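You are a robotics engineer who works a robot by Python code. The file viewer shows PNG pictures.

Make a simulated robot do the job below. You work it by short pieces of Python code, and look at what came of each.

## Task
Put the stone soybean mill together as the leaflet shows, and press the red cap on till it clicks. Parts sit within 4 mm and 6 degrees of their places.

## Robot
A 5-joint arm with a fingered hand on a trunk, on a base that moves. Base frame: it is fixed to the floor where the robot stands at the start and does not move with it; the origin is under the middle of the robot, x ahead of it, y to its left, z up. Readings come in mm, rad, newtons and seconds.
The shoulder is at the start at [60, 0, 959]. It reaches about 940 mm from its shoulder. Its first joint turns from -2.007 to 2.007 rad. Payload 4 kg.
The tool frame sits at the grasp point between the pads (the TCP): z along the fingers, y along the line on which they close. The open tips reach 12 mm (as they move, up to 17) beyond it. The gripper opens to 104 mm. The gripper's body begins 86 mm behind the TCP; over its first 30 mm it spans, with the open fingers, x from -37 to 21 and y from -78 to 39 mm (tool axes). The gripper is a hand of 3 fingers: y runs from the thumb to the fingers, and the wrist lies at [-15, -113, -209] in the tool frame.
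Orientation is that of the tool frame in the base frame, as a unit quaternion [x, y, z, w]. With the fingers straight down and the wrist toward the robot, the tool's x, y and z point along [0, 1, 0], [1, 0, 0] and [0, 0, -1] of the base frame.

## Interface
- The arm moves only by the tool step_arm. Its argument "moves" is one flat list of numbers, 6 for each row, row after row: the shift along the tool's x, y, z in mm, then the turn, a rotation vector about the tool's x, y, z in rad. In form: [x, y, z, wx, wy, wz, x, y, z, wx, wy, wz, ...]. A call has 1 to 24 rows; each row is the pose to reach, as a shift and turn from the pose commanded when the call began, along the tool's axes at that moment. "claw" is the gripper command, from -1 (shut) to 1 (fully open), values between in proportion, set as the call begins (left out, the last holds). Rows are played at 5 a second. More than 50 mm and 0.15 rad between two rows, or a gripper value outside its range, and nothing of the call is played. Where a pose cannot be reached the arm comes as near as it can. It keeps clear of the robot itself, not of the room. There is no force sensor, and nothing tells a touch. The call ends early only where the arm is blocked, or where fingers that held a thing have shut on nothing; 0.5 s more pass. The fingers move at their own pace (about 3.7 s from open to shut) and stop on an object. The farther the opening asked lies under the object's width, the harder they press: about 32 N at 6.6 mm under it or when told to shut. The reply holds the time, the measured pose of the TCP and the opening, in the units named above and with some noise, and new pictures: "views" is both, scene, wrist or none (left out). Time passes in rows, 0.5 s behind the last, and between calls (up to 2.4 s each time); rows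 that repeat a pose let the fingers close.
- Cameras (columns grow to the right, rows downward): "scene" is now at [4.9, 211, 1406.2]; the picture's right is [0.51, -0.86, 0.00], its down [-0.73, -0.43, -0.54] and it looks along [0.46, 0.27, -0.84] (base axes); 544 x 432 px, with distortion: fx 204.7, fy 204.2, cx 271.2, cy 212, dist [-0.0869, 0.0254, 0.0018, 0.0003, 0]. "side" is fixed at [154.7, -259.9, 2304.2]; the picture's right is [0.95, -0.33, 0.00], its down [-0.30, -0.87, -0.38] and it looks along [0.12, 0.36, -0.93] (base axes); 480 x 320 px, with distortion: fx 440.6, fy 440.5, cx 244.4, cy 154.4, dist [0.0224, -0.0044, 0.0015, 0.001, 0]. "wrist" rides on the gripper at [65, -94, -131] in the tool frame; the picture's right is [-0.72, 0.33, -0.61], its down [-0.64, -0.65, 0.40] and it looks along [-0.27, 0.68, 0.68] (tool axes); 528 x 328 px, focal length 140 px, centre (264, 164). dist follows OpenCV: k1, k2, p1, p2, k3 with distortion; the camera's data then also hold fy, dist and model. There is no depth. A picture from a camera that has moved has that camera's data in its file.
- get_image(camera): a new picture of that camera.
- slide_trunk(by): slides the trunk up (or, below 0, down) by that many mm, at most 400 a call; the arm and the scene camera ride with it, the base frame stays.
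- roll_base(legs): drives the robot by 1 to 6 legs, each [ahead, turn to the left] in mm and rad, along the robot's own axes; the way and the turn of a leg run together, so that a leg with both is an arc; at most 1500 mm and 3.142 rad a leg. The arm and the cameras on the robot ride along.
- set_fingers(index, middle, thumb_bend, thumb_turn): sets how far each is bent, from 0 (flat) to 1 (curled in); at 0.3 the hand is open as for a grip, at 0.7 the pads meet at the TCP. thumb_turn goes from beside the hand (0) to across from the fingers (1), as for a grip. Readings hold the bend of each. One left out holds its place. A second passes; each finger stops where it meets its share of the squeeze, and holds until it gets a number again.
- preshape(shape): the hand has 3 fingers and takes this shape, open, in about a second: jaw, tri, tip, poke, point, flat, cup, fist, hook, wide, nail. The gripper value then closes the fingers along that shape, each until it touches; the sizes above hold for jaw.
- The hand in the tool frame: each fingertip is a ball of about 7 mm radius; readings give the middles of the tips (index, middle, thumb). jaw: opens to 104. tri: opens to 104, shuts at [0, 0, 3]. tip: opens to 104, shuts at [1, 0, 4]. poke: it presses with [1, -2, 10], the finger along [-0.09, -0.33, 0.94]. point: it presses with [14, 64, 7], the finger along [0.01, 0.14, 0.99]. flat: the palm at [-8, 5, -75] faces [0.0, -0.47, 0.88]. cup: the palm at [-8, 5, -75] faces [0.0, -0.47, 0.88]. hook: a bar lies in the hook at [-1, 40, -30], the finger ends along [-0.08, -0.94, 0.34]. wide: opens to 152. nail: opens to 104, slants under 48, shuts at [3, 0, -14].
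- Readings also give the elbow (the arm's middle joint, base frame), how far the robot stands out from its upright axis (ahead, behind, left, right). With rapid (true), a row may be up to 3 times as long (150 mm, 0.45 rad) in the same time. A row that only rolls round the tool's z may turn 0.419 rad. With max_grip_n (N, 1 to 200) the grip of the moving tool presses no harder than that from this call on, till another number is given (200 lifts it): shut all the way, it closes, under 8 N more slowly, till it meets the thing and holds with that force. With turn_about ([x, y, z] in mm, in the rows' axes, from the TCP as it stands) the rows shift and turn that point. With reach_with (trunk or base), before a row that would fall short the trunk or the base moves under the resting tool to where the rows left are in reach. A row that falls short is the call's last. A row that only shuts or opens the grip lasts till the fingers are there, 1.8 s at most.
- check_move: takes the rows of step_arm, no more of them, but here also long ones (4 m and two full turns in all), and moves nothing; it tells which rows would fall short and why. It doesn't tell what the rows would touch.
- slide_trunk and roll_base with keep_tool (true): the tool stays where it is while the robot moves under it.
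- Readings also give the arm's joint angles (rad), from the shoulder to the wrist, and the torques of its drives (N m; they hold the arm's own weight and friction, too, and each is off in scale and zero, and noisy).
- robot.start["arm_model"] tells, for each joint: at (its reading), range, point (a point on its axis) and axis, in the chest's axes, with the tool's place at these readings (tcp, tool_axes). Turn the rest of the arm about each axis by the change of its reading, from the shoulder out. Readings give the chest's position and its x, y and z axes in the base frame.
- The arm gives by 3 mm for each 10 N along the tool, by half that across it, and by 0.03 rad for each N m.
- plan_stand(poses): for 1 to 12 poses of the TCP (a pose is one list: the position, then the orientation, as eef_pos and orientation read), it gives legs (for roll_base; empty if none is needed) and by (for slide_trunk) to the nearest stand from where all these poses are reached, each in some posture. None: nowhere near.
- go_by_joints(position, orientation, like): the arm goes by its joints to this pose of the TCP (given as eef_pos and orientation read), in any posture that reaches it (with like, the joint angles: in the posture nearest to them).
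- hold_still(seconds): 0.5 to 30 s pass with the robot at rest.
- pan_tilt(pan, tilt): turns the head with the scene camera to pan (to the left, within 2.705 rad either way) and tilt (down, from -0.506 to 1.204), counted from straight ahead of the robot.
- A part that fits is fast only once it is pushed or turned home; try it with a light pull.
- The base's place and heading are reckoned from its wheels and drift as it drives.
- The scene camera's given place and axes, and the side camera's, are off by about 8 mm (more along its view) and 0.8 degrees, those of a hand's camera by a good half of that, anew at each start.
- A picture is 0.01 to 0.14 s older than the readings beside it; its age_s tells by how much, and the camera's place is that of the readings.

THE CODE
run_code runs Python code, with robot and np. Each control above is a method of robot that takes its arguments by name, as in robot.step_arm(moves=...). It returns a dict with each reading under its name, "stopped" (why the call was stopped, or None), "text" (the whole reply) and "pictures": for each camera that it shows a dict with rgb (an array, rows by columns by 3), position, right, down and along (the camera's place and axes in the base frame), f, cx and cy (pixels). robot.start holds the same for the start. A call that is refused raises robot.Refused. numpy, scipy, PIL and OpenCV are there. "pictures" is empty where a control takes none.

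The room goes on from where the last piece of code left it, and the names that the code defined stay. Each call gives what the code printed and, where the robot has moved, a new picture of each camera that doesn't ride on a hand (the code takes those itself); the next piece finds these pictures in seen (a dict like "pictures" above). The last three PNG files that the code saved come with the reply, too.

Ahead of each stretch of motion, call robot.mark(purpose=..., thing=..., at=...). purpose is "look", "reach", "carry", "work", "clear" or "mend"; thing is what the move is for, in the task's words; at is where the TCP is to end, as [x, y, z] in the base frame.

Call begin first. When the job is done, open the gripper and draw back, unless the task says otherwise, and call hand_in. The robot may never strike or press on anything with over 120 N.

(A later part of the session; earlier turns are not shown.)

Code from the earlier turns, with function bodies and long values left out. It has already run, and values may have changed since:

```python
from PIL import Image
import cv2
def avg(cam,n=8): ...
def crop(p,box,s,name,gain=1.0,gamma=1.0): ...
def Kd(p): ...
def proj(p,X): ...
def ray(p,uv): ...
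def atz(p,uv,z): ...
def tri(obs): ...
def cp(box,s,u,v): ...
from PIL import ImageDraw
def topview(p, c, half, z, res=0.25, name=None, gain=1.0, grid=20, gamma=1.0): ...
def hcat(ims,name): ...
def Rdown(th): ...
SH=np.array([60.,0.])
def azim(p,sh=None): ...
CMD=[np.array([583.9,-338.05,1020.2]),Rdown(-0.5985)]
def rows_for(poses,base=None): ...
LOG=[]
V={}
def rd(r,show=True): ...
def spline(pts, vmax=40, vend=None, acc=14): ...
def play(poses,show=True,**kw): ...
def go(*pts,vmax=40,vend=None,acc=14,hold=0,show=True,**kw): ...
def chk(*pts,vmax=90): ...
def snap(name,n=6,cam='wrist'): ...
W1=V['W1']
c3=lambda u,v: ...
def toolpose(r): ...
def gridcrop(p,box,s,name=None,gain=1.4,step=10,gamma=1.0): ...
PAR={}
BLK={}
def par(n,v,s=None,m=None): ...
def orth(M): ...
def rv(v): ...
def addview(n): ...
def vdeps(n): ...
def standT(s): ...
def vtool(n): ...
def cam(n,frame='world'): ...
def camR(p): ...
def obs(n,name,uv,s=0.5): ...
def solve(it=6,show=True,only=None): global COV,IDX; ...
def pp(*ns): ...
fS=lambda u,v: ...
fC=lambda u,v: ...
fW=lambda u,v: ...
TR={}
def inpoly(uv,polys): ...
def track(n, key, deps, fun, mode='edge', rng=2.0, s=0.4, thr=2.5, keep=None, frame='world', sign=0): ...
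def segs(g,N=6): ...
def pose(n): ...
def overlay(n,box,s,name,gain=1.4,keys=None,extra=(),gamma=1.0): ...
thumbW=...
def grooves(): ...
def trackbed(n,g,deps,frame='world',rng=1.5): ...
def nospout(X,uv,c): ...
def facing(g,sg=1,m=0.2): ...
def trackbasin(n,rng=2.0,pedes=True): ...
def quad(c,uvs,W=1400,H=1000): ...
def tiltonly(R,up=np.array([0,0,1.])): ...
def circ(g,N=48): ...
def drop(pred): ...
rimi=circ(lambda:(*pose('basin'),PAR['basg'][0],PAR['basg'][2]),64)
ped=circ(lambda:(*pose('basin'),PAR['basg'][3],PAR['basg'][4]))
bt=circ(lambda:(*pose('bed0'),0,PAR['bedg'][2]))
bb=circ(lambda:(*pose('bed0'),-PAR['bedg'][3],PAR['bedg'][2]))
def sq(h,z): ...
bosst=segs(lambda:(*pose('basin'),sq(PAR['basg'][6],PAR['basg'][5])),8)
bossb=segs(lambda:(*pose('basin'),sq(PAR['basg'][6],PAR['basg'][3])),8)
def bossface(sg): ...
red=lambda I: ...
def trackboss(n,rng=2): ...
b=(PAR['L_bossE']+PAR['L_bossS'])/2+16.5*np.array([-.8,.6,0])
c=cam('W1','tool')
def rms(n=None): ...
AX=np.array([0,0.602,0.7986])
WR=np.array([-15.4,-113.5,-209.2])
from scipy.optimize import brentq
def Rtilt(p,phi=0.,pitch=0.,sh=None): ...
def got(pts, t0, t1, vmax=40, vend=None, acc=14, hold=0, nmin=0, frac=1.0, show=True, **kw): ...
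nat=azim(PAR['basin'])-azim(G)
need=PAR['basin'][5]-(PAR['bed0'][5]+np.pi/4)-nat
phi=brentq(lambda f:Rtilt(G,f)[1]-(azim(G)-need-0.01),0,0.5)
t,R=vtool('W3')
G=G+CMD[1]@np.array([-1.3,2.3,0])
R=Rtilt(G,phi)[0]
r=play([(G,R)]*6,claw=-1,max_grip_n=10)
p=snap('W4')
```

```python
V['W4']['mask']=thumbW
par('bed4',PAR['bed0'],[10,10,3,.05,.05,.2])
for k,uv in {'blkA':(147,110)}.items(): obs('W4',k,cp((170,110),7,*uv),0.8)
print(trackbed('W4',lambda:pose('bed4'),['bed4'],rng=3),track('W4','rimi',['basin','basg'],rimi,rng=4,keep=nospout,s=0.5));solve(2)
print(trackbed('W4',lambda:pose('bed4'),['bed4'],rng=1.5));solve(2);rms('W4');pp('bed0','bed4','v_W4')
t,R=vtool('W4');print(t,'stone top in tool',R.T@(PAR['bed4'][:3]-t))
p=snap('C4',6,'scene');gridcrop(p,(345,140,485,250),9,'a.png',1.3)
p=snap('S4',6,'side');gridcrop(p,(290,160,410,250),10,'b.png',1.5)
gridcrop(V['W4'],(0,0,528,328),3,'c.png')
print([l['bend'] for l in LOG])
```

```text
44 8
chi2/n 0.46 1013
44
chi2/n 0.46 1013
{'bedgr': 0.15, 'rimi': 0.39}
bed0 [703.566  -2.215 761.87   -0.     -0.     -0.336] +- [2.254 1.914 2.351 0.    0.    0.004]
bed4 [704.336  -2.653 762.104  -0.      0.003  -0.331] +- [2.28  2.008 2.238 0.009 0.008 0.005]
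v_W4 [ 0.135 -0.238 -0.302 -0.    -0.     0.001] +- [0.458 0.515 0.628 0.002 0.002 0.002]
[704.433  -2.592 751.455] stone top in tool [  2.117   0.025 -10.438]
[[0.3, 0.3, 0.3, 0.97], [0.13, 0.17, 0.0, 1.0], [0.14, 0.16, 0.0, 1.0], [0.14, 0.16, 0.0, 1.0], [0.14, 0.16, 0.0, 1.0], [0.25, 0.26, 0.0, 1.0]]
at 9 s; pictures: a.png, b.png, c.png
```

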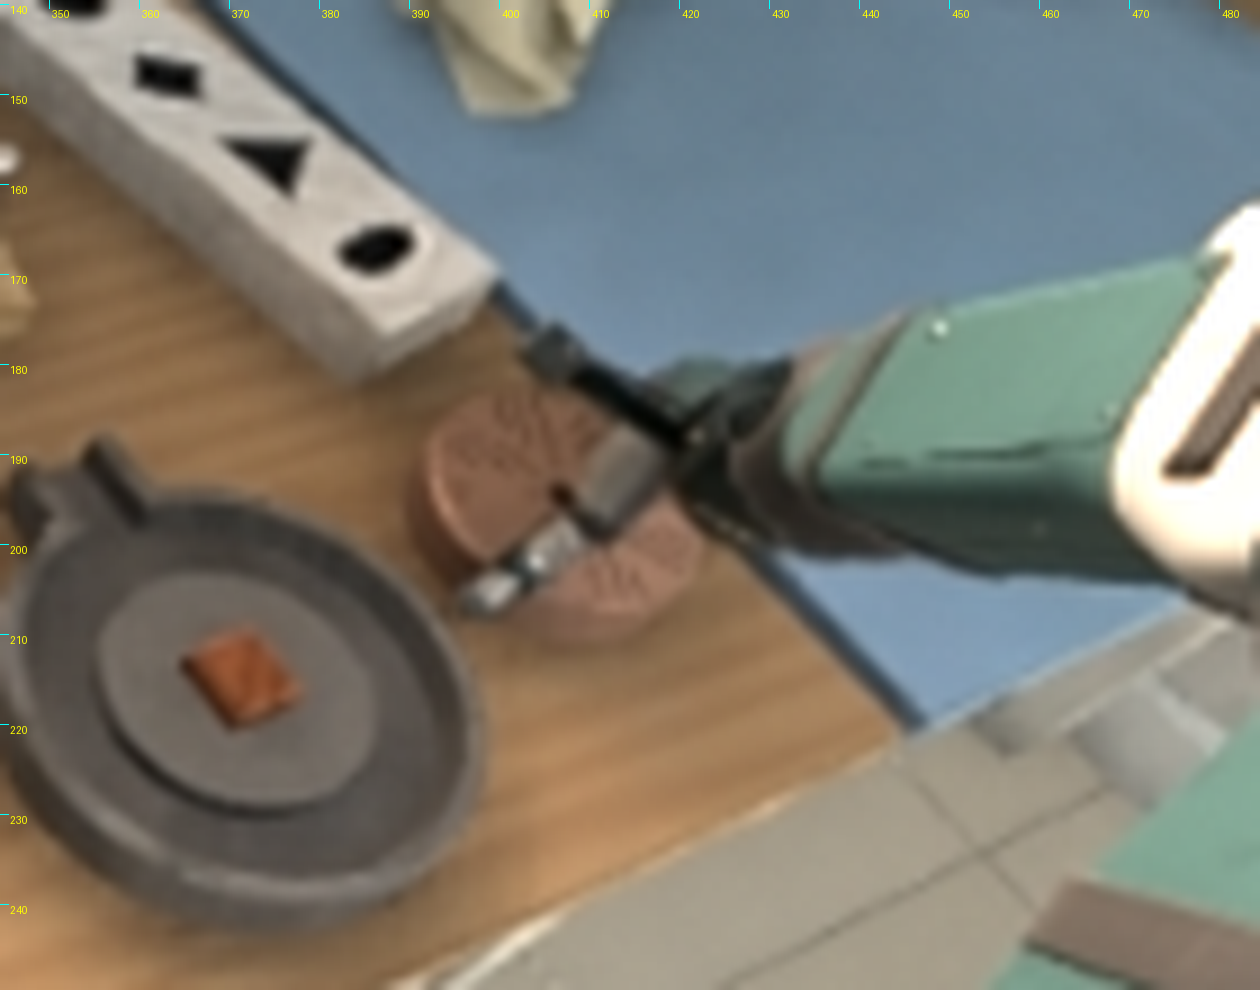

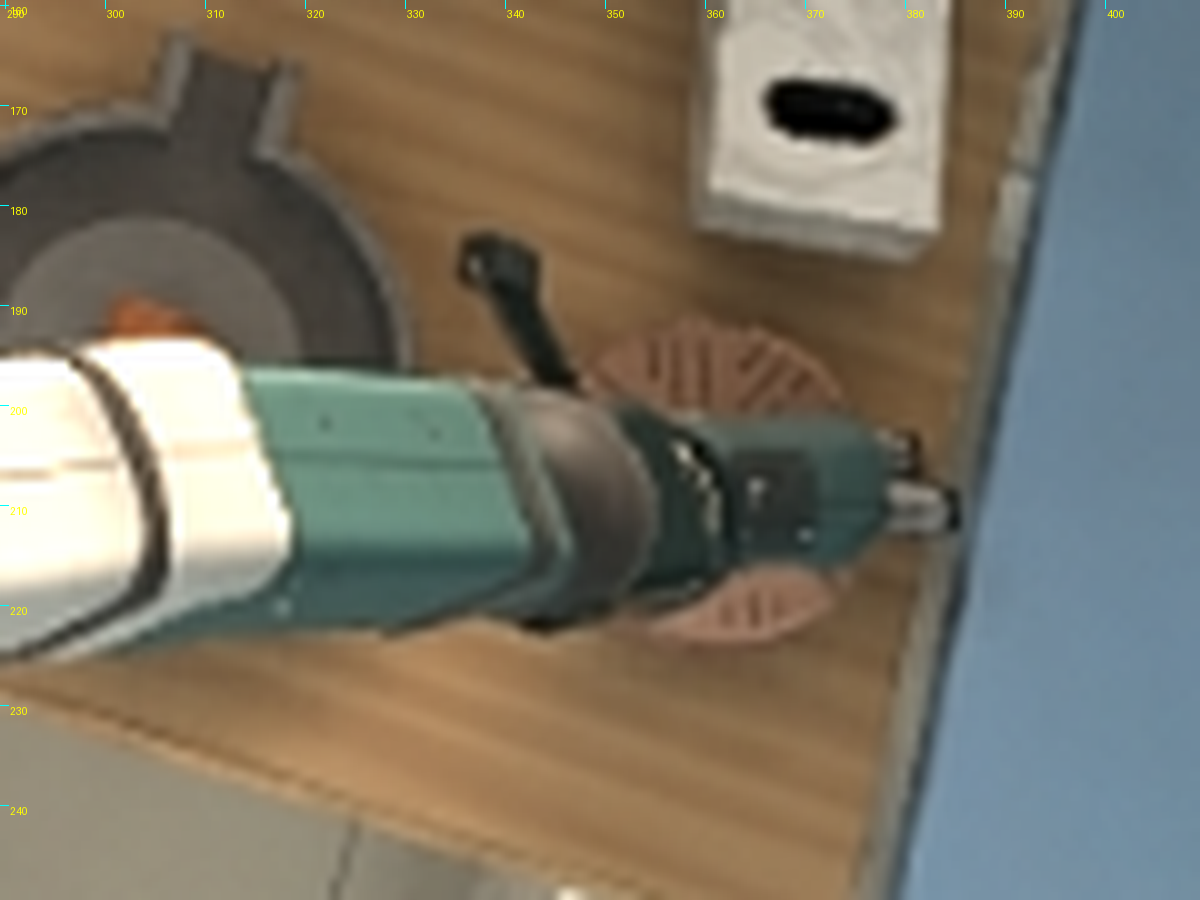

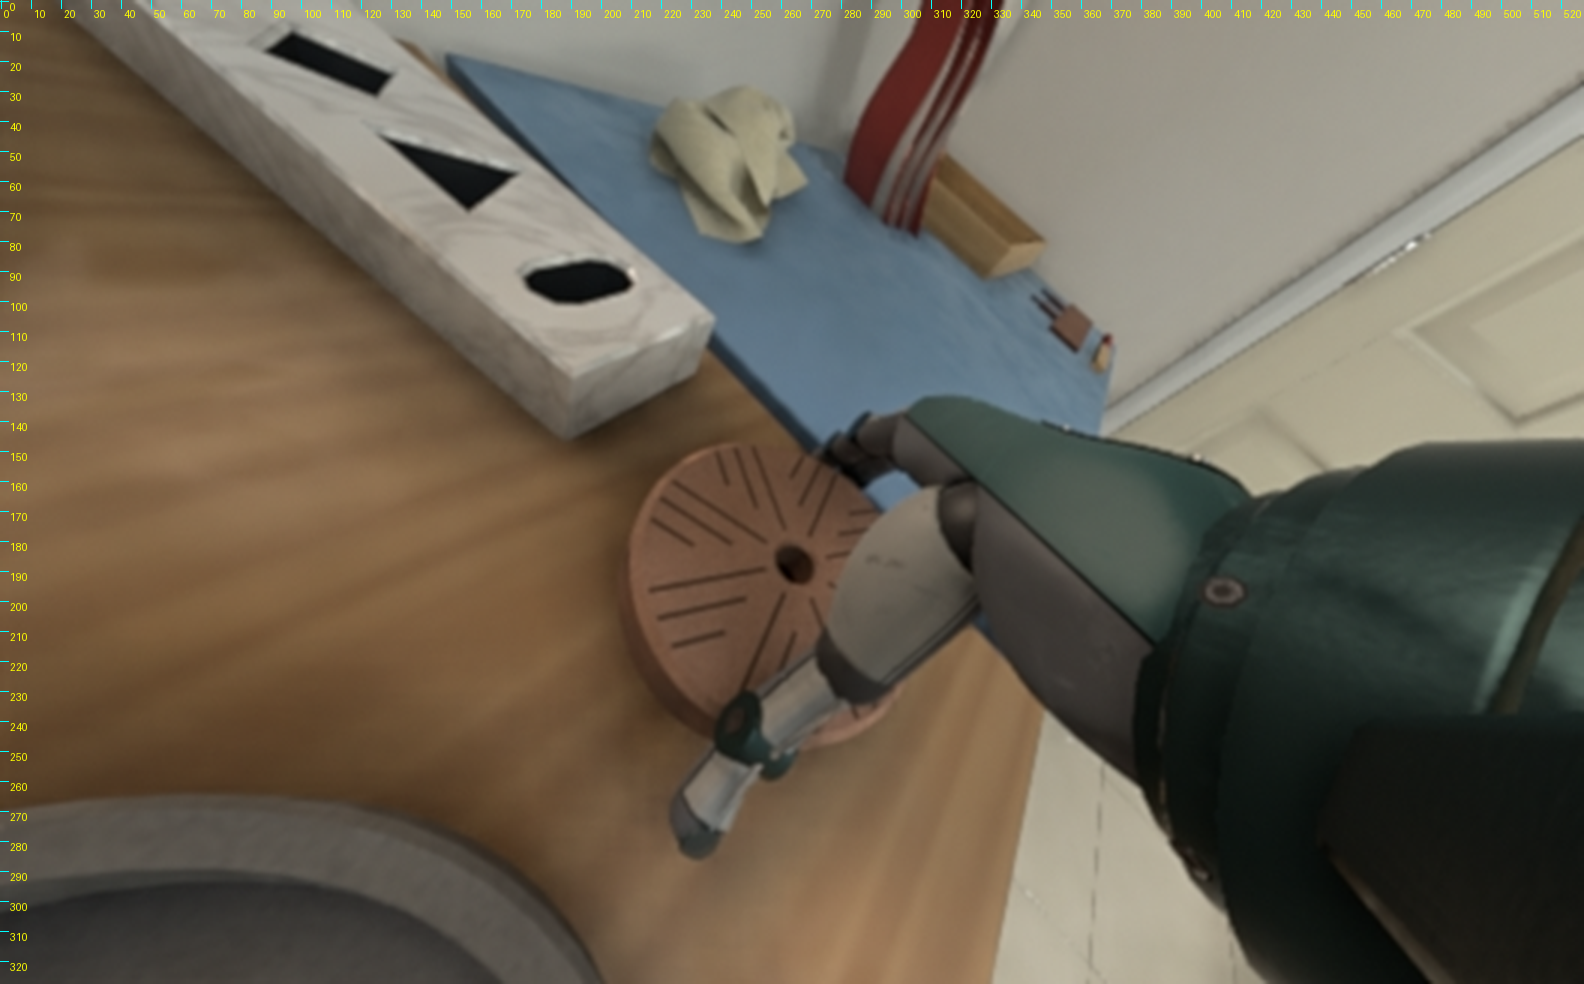

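```python
p=avg('wrist',3);print('change since',np.abs(p['rgb']-V['W4']['rgb'])[225:290,220:270].mean())
im1=gridcrop(p,(190,120,330,300),5)
r=rd(robot.set_fingers(thumb_bend=0.45));print(r['bend'])
p=avg('wrist',3);hcat([im1,gridcrop(p,(190,120,330,300),5)],'a.png')
```

```text
change since 4.9245811965811965
t 10.2 stop None pos [704.7, -3.9, 752.3] err [ 0.89  -2.794  5.3  ] rot err(tool,deg) [-0.445  0.036 -0.062] open 126.6
  q [0.045, 0.721, 0.0, 1.681, 0.0, 0.058, 0.333] tau [0.94, -11.31, 0.48, -2.41, -0.05, 0.47, -0.3] tips [[6.1, 63.4, -0.8], [-10.0, 62.5, 1.9], [-0.2, -79.2, -8.6]] chest [-0.6, 0.4, 958.8]
[0.3, 0.29, 0.0, 1.0]
at 10 s; pictures: scene, side, a.png
```

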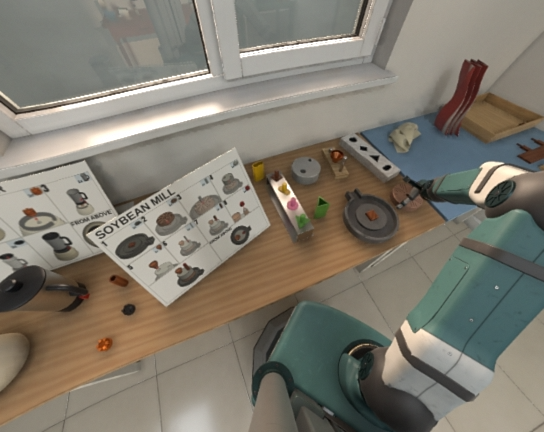

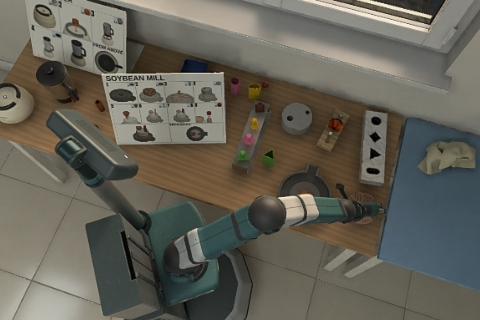

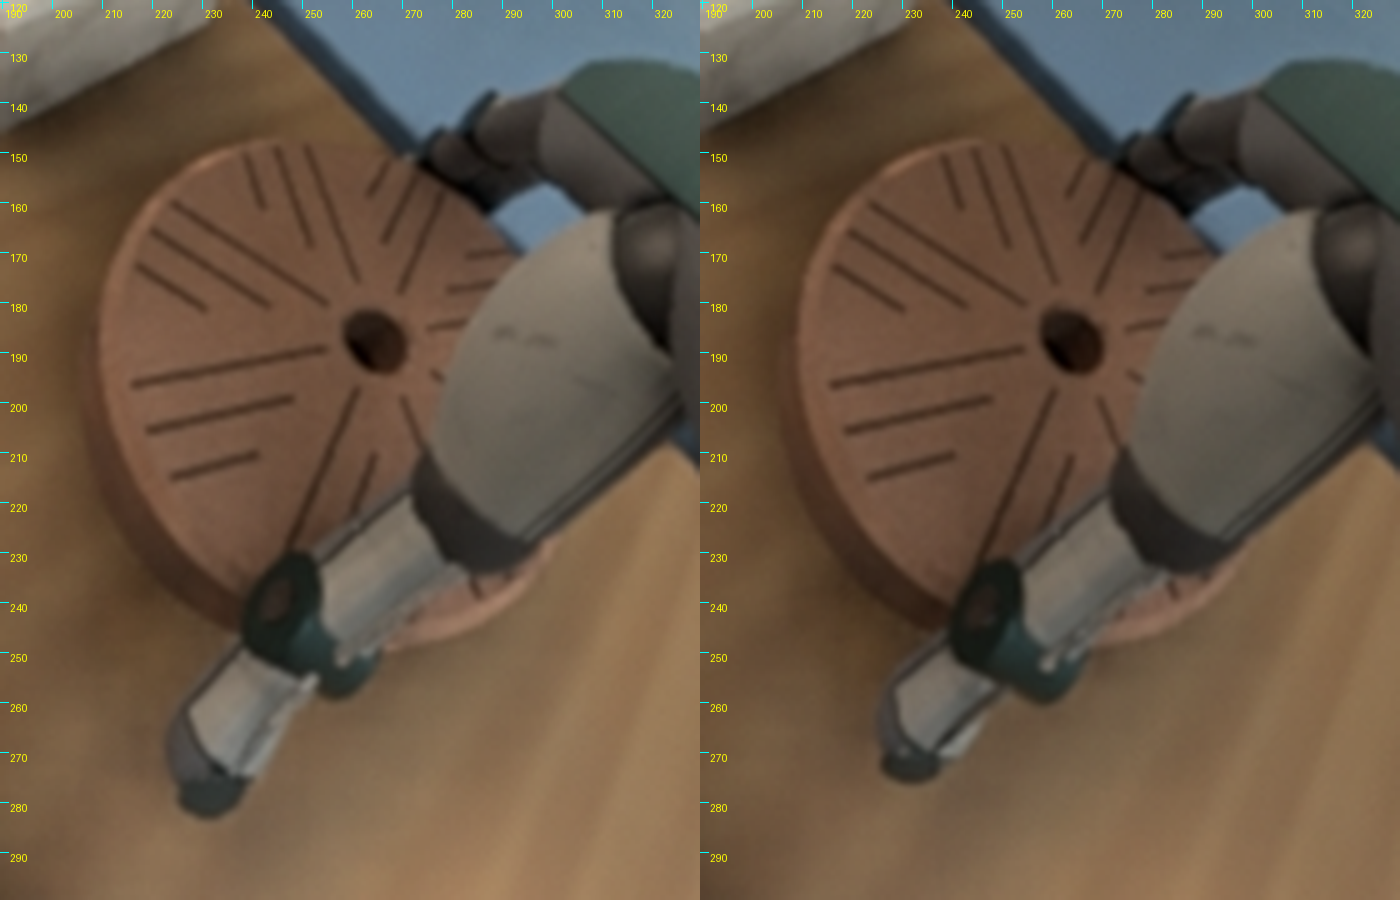

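```python
p2=avg('wrist',3);hcat([gridcrop(p,(190,120,330,300),5),gridcrop(p2,(190,120,330,300),5)],'a.png')
r=robot.check_move(moves=[0,0,0,0,0,0]);print(r['text'],r.keys())
def tipsnow():
    r=robot.check_move(moves=[0,0,0,0,0,0]);import re,json
    T_=np.array(json.loads(re.search(r'\[\[.*\]\]',r['text']).group(0)));return (T_-CMD[0])@CMD[1]
print(tipsnow())
```

```text
every row is in reach
fingertips at the last pose, as now bent (base frame): [[766.0, -15.0, 749.0], [760.0, -29.0, 743.0], [628.0, 21.0, 755.0]] dict_keys(['stopped', 'text', 'every row is in reach', 'fingertips at the last pose, as now bent (base frame)', 'pictures'])
[[  5.941  63.472  -0.796]
 [-10.13   62.007   1.96 ]
 [ -0.278 -78.943  -8.233]]
at 10 s; pictures: scene, side, a.png
```

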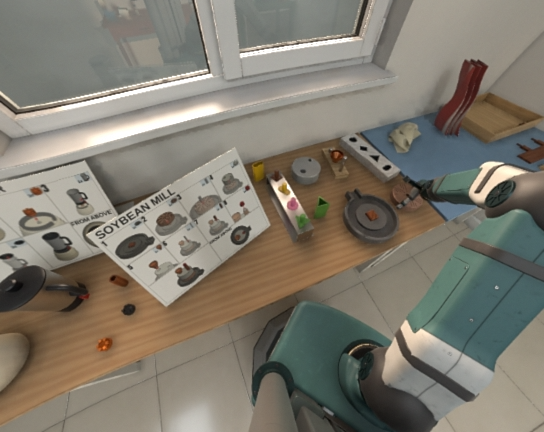

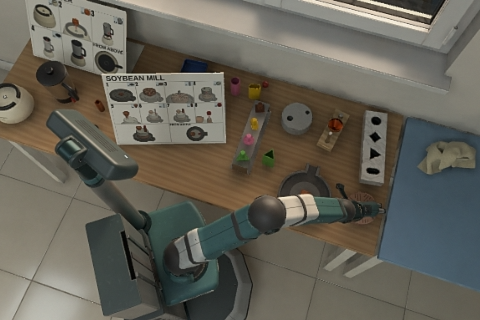

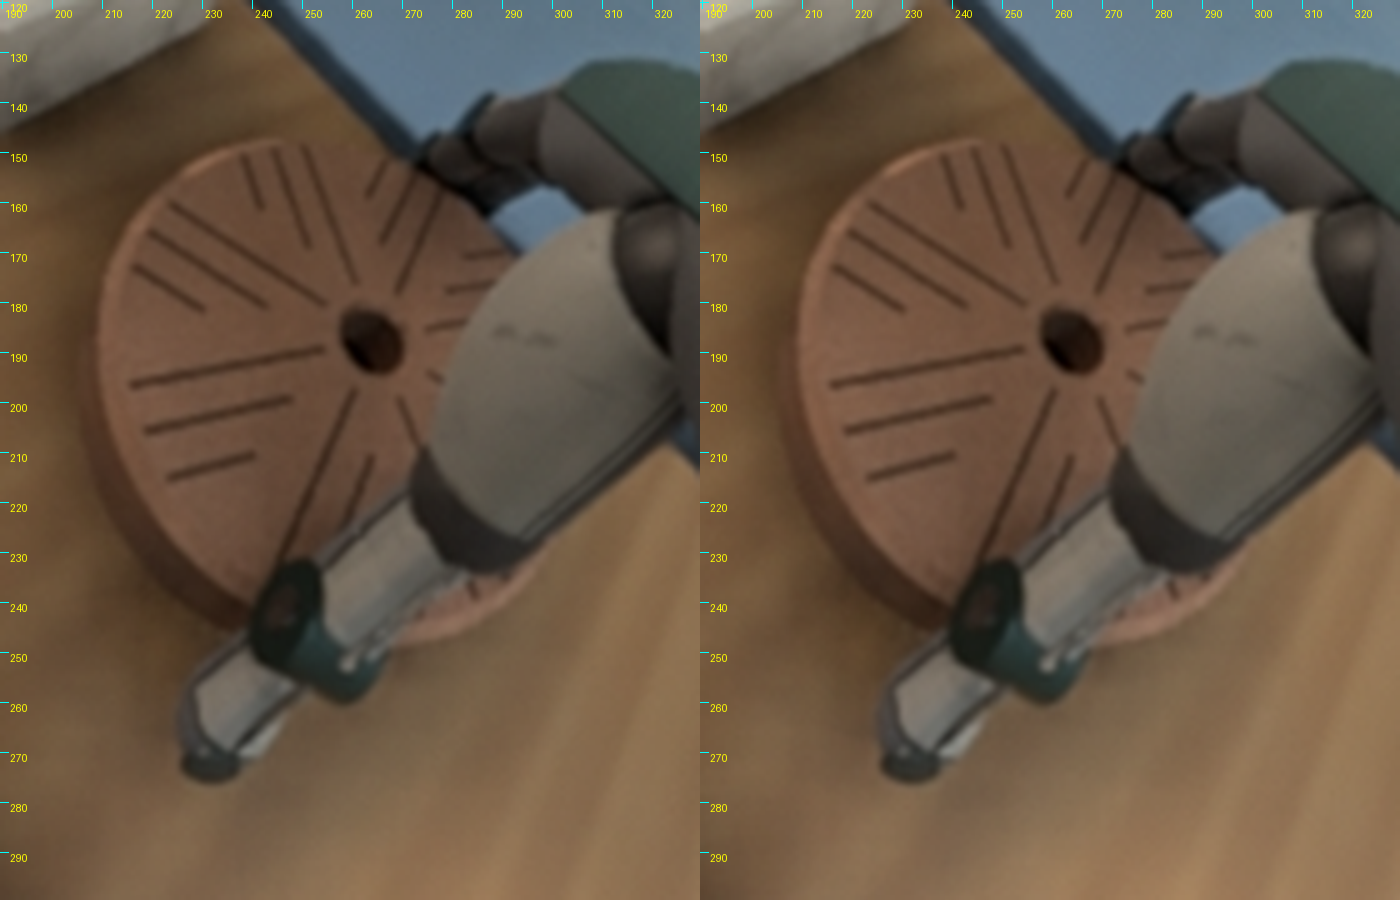

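```python
G=CMD[0]+CMD[1]@np.array([0,7.5,0]);G[2]=745
R=Rtilt(G,phi)[0]
robot.mark(purpose='reach',thing='bed stone (lower millstone)',at=[float(x) for x in G])
r=play([(G+[0,0,2],R),(G,R)])
r=play([(G,R)],claw=-1,max_grip_n=14);print(r['bend'])
p=snap('W5');addview('W5');gridcrop(p,(170,110,350,290),7,'a.png');print(tipsnow())
```

```text
t 10.8 stop None pos [708.6, -3.2, 751.2] err [-2.356  0.183  6.2  ] rot err(tool,deg) [-0.501 -0.03  -0.242] open 126.5
  q [0.047, 0.735, 0.0, 1.658, 0.0, 0.068, 0.33] tau [1.84, -10.56, 0.51, -4.11, -0.03, -0.5, -0.17] tips [[6.1, 61.6, -0.7], [-10.5, 59.5, 2.2], [-0.2, -79.2, -8.6]] chest [-1.4, 0.9, 958.0]
t 11.5 stop None pos [708.9, -3.7, 750.9] err [-2.056 -0.317  5.9  ] rot err(tool,deg) [-0.736 -0.07  -0.427] open 126.2
  q [0.047, 0.735, 0.0, 1.662, 0.0, 0.061, 0.328] tau [0.8, -11.51, 0.49, -4.41, -0.04, -0.34, -0.15] tips [[5.9, 66.0, -2.0], [-10.5, 59.5, 2.2], [0.8, -76.0, -8.9]] chest [-1.2, 0.8, 957.9]
[0.27, 0.3, 0.0, 1.0]
[[  6.519  66.393  -1.696]
 [-10.03   60.86    1.98 ]
 [  0.903 -75.353  -7.985]]
at 11 s; pictures: scene, side, a.png
```

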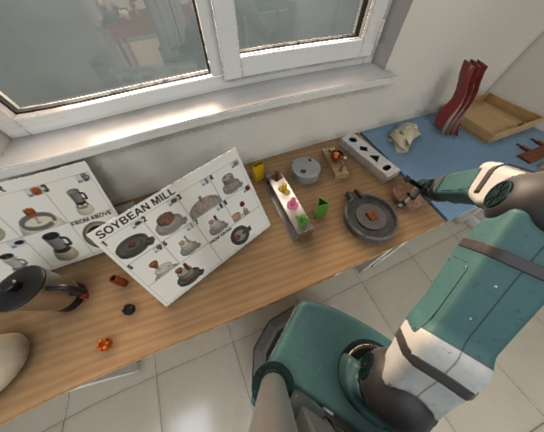

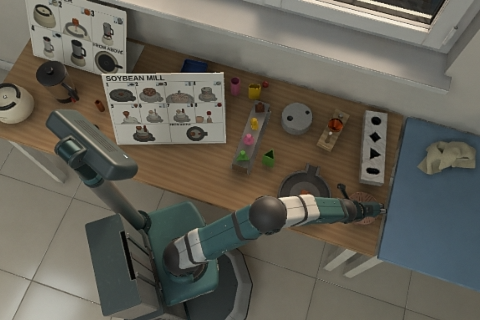

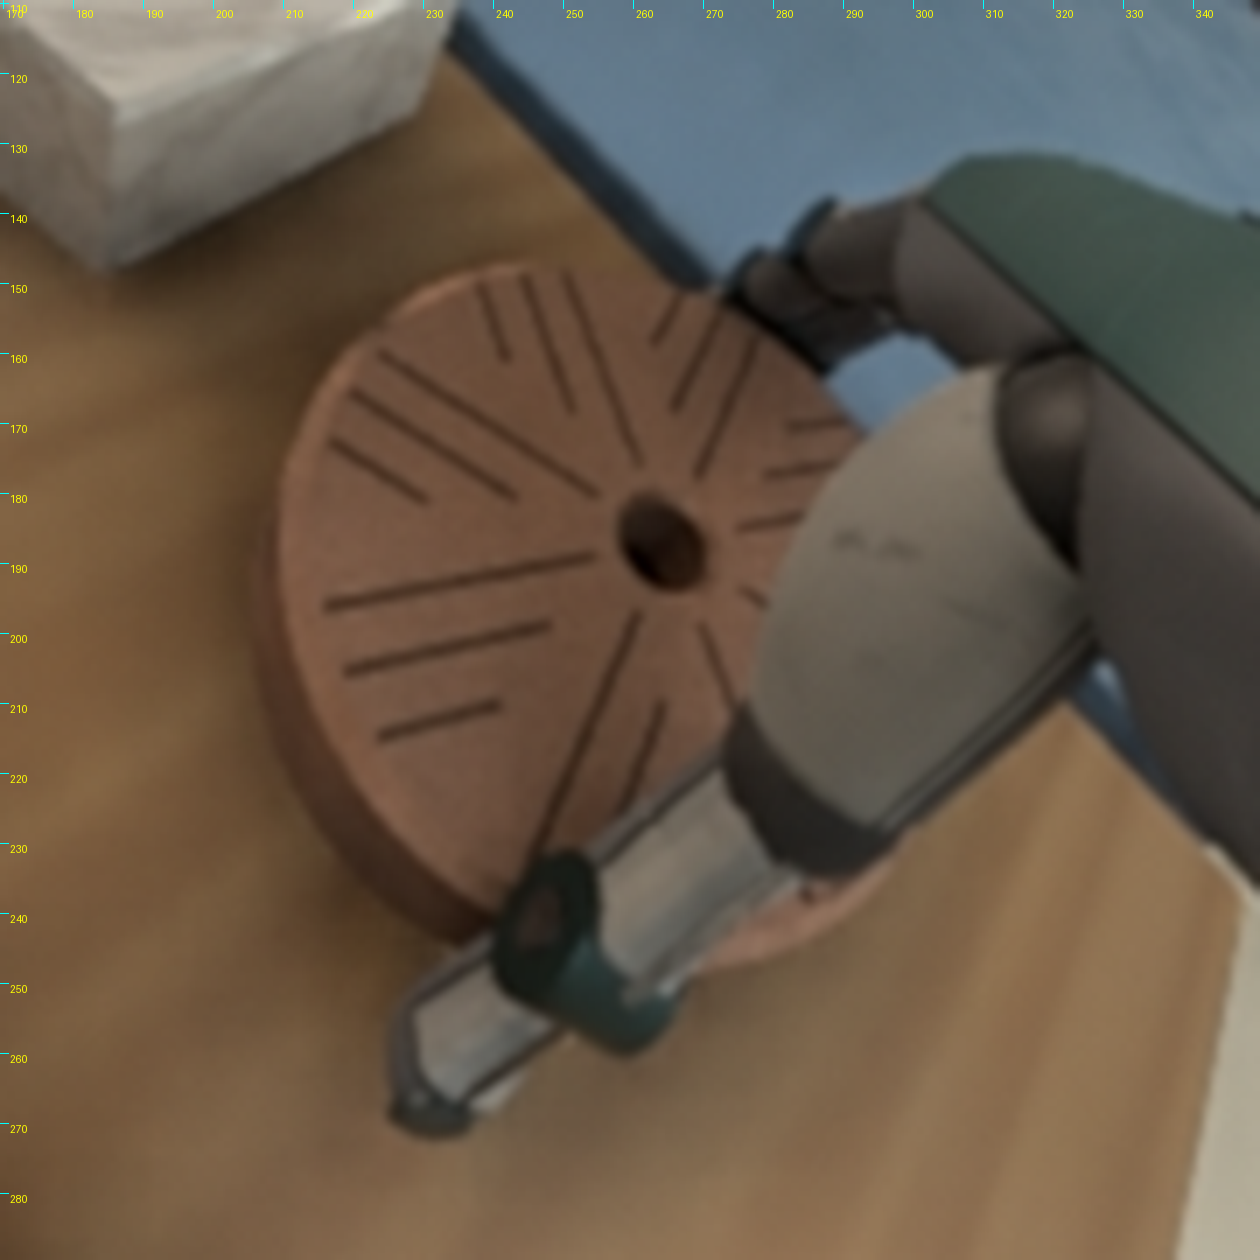

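```python
p=snap('C5',8,'scene');addview('C5')
hcat([gridcrop(V[n],(210,150,335,295),4,None,1.5) for n in ('W0','W2','W5')],'a.png')
def planeview(n,x0,name=None,res=0.25):
    c=cam(n,'tool');ys=np.arange(-105,105,res);zs=np.arange(-105,25,res);Y,Z=np.meshgrid(ys,zs)
    uv=proj(c,np.stack([x0(Y,Z),Y,Z],-1)).astype(np.float32)
    a=cv2.remap(c['rgb'].astype(np.float32),uv[...,0],uv[...,1],cv2.INTER_CUBIC)
    im=Image.fromarray(np.clip(a*1.5,0,255).astype(np.uint8));d=ImageDraw.Draw(im,'RGBA')
    for y in range(-100,101,20):u=(y+105)/res;d.line([(u,0),(u,im.height)],fill=(0,255,255,70));d.text((u+2,2),str(y),fill='yellow')
    for z in range(-100,21,20):v=(z+105)/res;d.line([(0,v),(im.width,v)],fill=(0,255,255,70));d.text((2,v+2),str(z),fill='yellow')
    for f in V[n]['rd']['fingertips']:
        u=(f[1]+105)/res;v=(f[2]+105)/res;d.ellipse([u-7/res,v-7/res,u+7/res,v+7/res],outline='red')
    return im
def vcat(ims,name):
    W=max(i.width for i in ims);H=sum(i.height for i in ims);o=Image.new('RGB',(W,H));y=0
    for i in ims:o.paste(i,(0,y));y+=i.height
    o.save(name);return o
vcat([planeview(n,lambda Y,Z:0*Y-1) for n in ('W0','W2','W5')],'b.png')
im=gridcrop(V['C5'],(385,175,430,215),24,None,1.4);d=ImageDraw.Draw(im);t,R=vtool('W5');c=cam('C5')
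for f in [V['W5']['rd']['fingertips'][2],(0,-64.5,-23.7),(-4,-62.7,-17.3),(-4,-43.8,-44),(65,-94,-131)]:
    u,v=(proj(c,t+R@np.array(f))+0.5-[385,175])*24;d.ellipse([u-4,v-4,u+4,v+4],outline='red')
im.save('c.png')
```

```text
at 11 s; pictures: a.png, b.png, c.png
```

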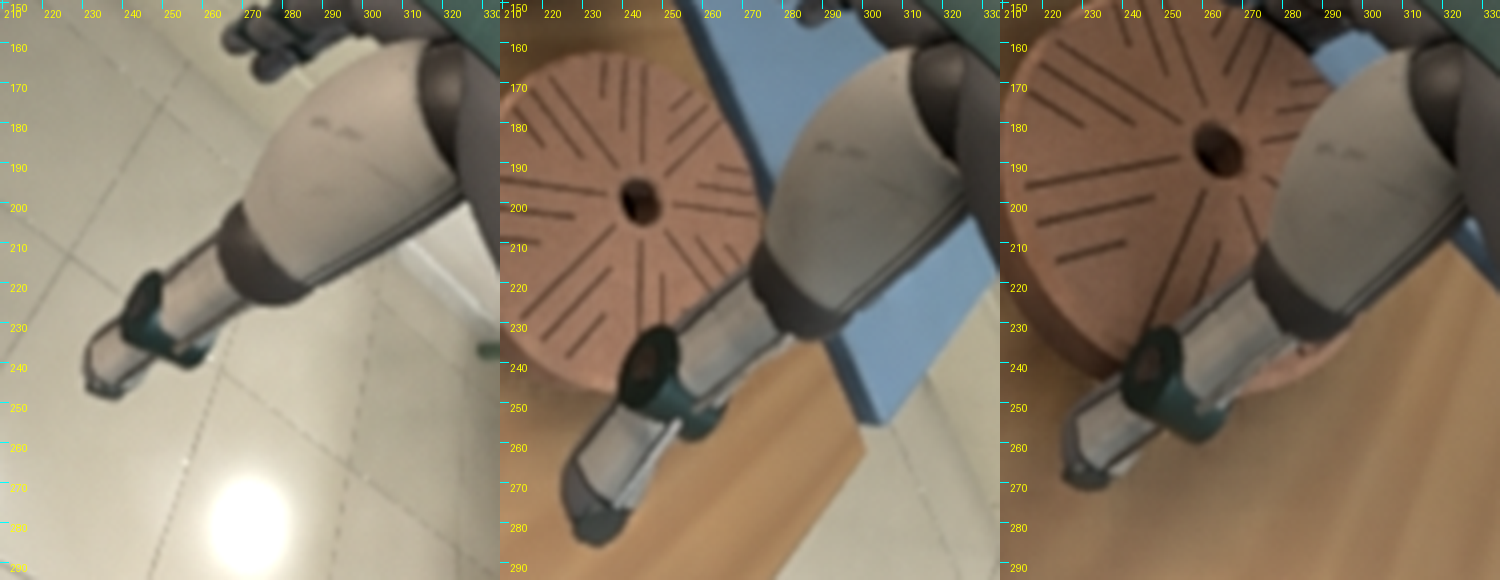

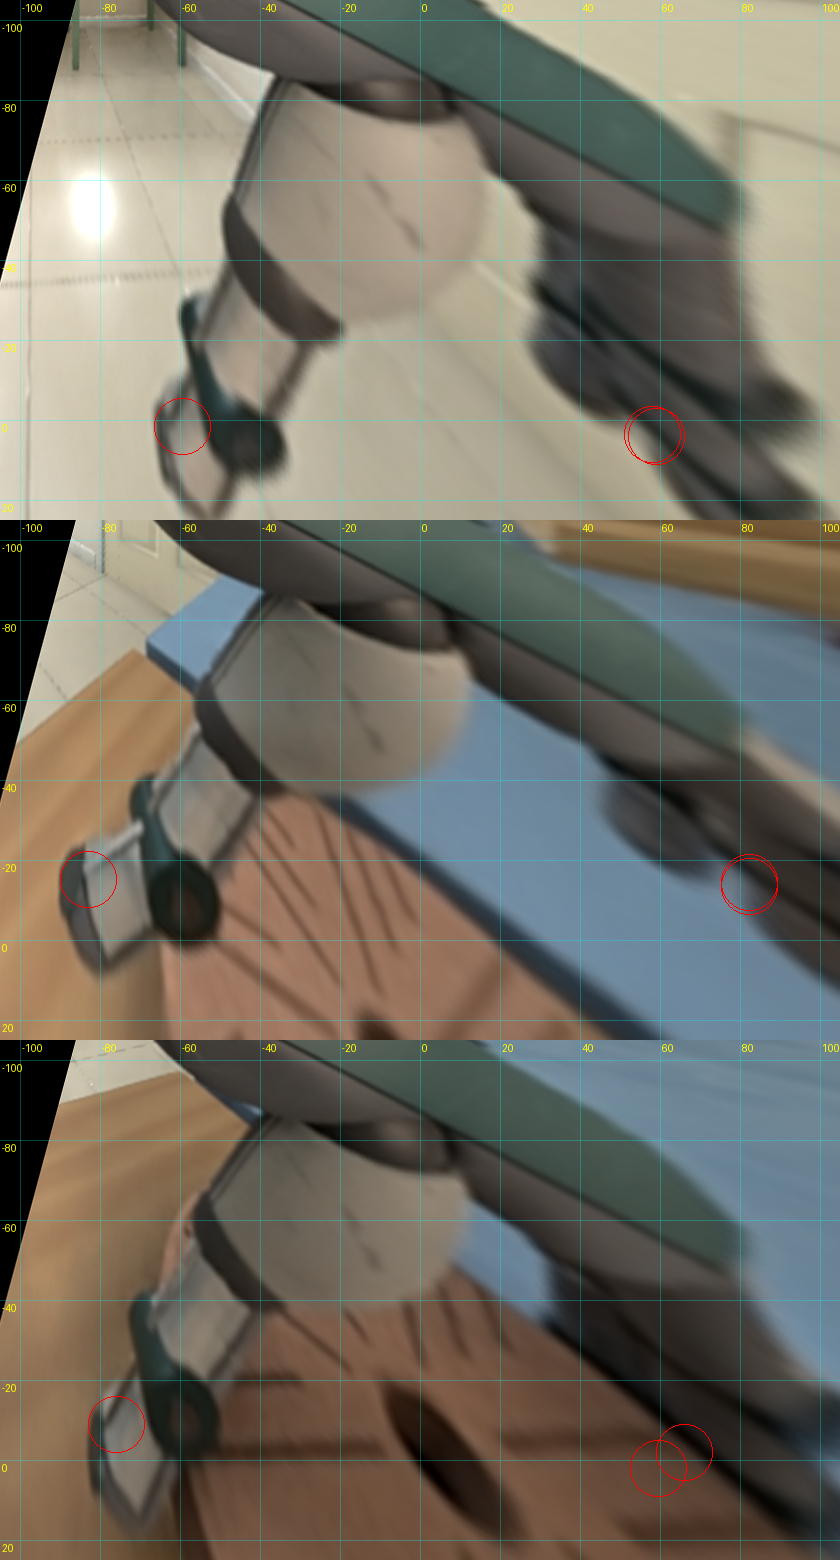

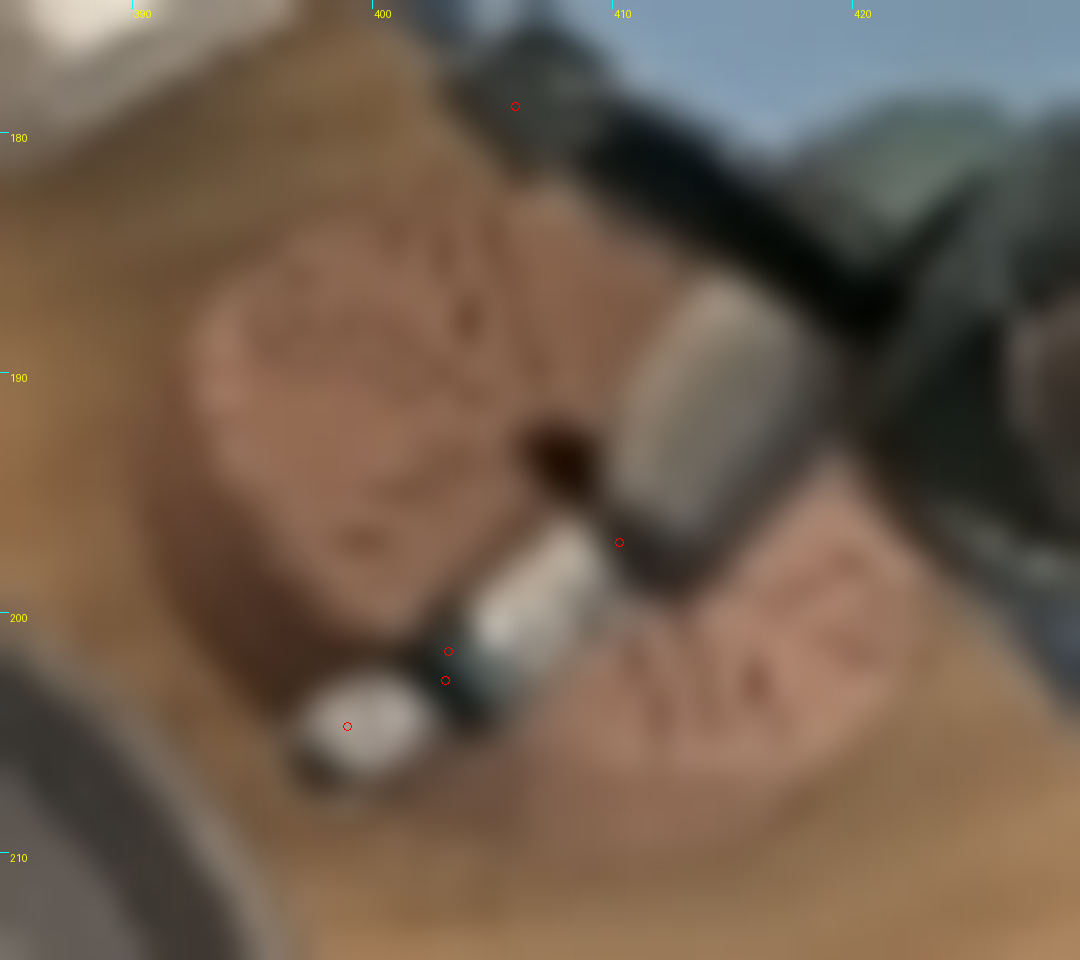

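```python
V['W5']['mask']=thumbW
par('bed5',PAR['bed4']+[4,-1,0,0,0,0],[10,10,3,.05,.05,.2])
obs('W5','blkA',cp((170,110),7,117,112),0.8)
print(trackbed('W5',lambda:pose('bed5'),['bed5'],rng=3),track('W5','rimi',['basin','basg'],rimi,rng=4,keep=nospout,s=0.5));solve(2)
print(trackbed('W5',lambda:pose('bed5'),['bed5'],rng=1.5));solve(2);rms('W5');pp('bed5')
ims=[]
for n,b in (('W2','bed0'),('W3','bed0'),('W4','bed4'),('W5','bed5'),('W1','bed0'),('S0','bed0')):
    im=topview(cam(n),PAR[b],15,PAR[b][2],0.07,None,2.2,0,0.8);d=ImageDraw.Draw(im);c=15/0.07
    for rr in (7,8,9): 
        for a in range(0,360,30):d.arc([c-rr/.07,c-rr/.07,c+rr/.07,c+rr/.07],a,a+8,fill='cyan')
    ims.append(im)
vcat([hcat(ims[:3],'/tmp/x.jpg'),hcat(ims[3:],'/tmp/x.jpg')],'a.png')
hcat([gridcrop(V[n],(255,120,315,180),12,None,1.6) for n in ('W0','W2')],'b.png')
```

```text
44 6
chi2/n 0.44 1065
44
chi2/n 0.44 1065
{'bedgr': 0.24, 'rimi': 0.39}
bed5 [709.211  -4.31  762.256  -0.002   0.003  -0.328] +- [2.169 1.938 1.962 0.009 0.008 0.005]
at 11 s; pictures: a.png, b.png
```

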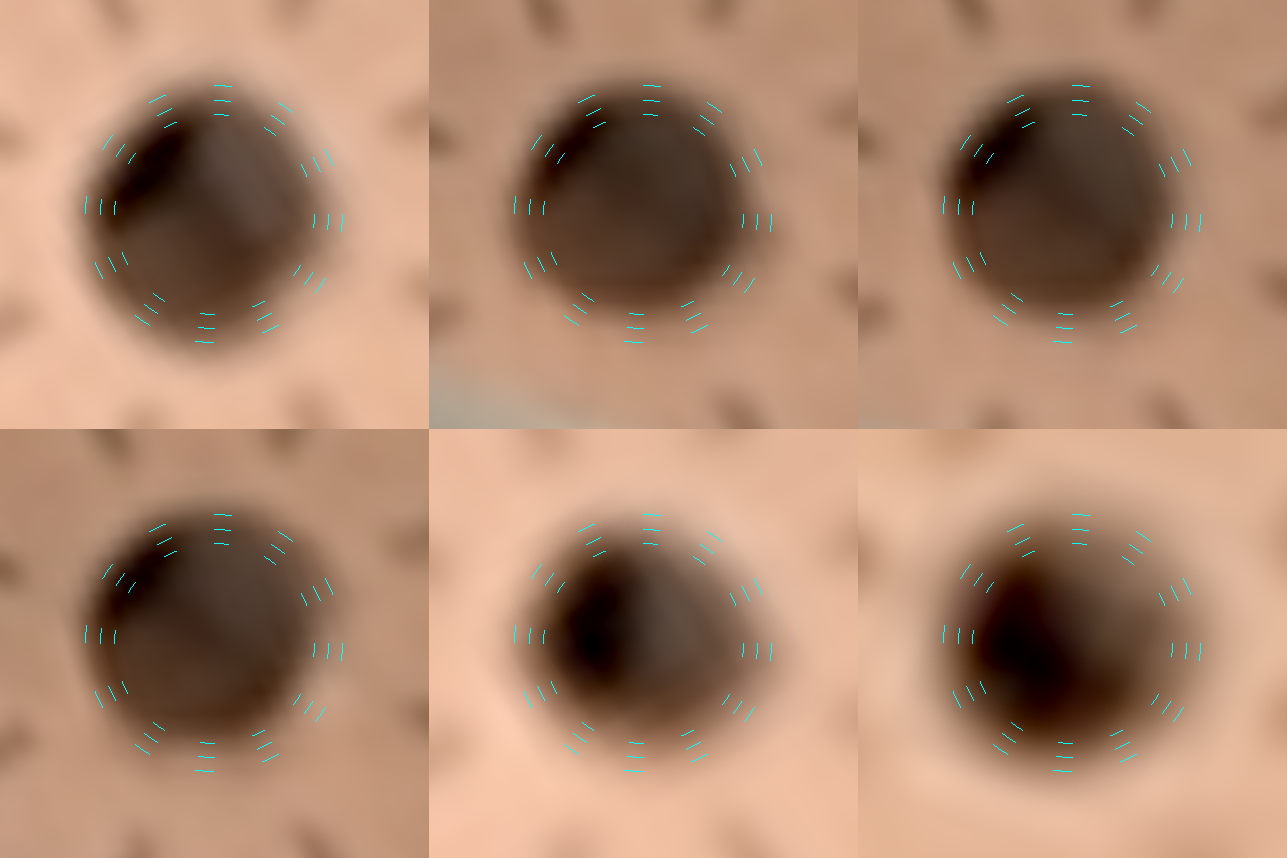

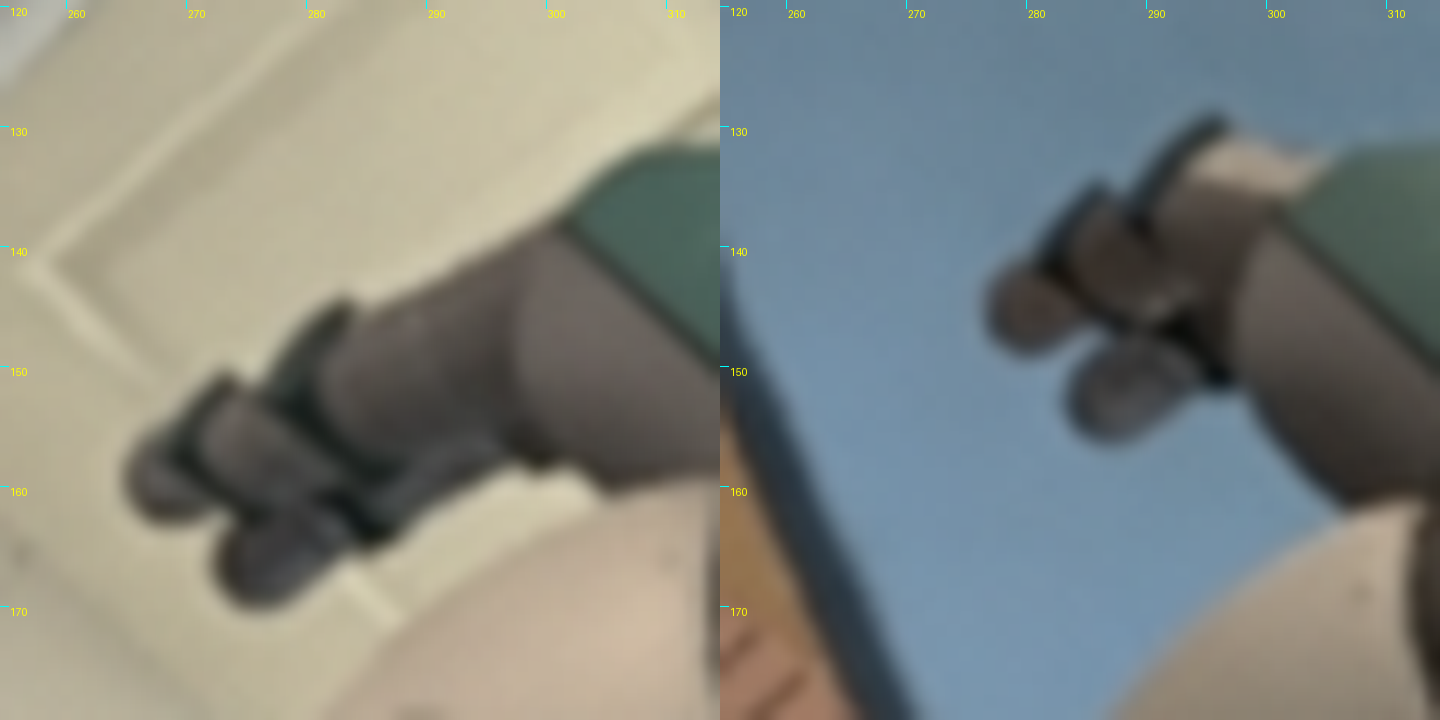

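```python
H=PAR['bed5'][:3].copy()
R=CMD[1];G=H+[0,0,22]-R@np.array([3,36,5.])
robot.mark(purpose='mend',thing='bed stone (lower millstone)',at=[float(x) for x in G])
r=got([CMD[0]+[0,0,12]],(phi,0),(phi,0),vmax=4,acc=4,claw=1)
r=got([CMD[0]+[-3,1,24],G],(phi,0),(phi,0),vmax=20,acc=10)
r=rd(robot.preshape(shape='tip'))
r=play([(CMD[0],CMD[1])],claw=0.12,max_grip_n=200);print(r['bend'])
p=snap('W6');addview('W6');gridcrop(p,(170,110,350,290),7,'a.png');print(tipsnow())
p=snap('C6',6,'scene');addview('C6');gridcrop(p,(375,165,440,220),18,'b.png')
```

```text
t 12.7 stop None pos [710.3, -2.7, 756.5] err [-0.656  0.683 -0.5  ] rot err(tool,deg) [ 0.069 -0.038 -0.182] open 152.2
  q [0.045, 0.726, 0.0, 1.649, 0.0, 0.094, 0.333] tau [-0.49, -19.0, 0.83, -5.69, -0.09, -0.7, -0.05] tips [[6.3, 81.8, -13.5], [-11.4, 83.0, -13.6], [-0.4, -83.9, -16.3]] chest [0.2, 0.2, 959.3]
t 14.1 stop None pos [675.0, 2.6, 788.2] err [ 1.27  -0.355 -0.333] rot err(tool,deg) [-0.071  0.056  0.076] open 151.9
  q [0.038, 0.581, 0.0, 1.803, 0.0, 0.082, 0.339] tau [-0.42, -16.81, 0.44, -6.5, -0.08, -0.61, -0.09] tips [[6.3, 81.8, -13.5], [-11.4, 83.0, -13.6], [1.0, -83.0, -15.2]] chest [0.0, 0.2, 959.3]
t 15.0 stop None pos [675.2, 2.7, 788.0] err [ 1.47  -0.255 -0.533] rot err(tool,deg) [-0.004 -0.035  0.083] open 103.0
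  q [0.038, 0.583, 0.0, 1.801, 0.0, 0.086, 0.339] tau [-0.2, -16.61, 0.46, -6.04, -0.07, -0.64, -0.13] tips [[-0.2, 58.1, 3.3], [-8.9, -3.1, -44.0], [2.5, -61.2, 1.1]] chest [0.0, 0.2, 959.3]
t 16.3 stop None pos [675.2, 2.7, 788.0] err [ 1.47  -0.255 -0.533] rot err(tool,deg) [-0.004 -0.035  0.083] open 55.5
  q [0.038, 0.583, 0.0, 1.801, 0.0, 0.086, 0.339] tau [-0.11, -16.51, 0.27, -6.11, -0.08, -0.64, -0.11] tips [[0.4, 33.2, 3.7], [-9.2, -4.3, -47.9], [0.0, -36.1, 3.1]] chest [0.0, 0.2, 959.3]
[0.5, 0.93, 0.47, 1.0]
[[  0.161  33.471   4.665]
 [ -8.521  -3.552 -46.206]
 [ -0.296 -35.489   3.547]]
at 16 s; pictures: scene, side, a.png, b.png
```

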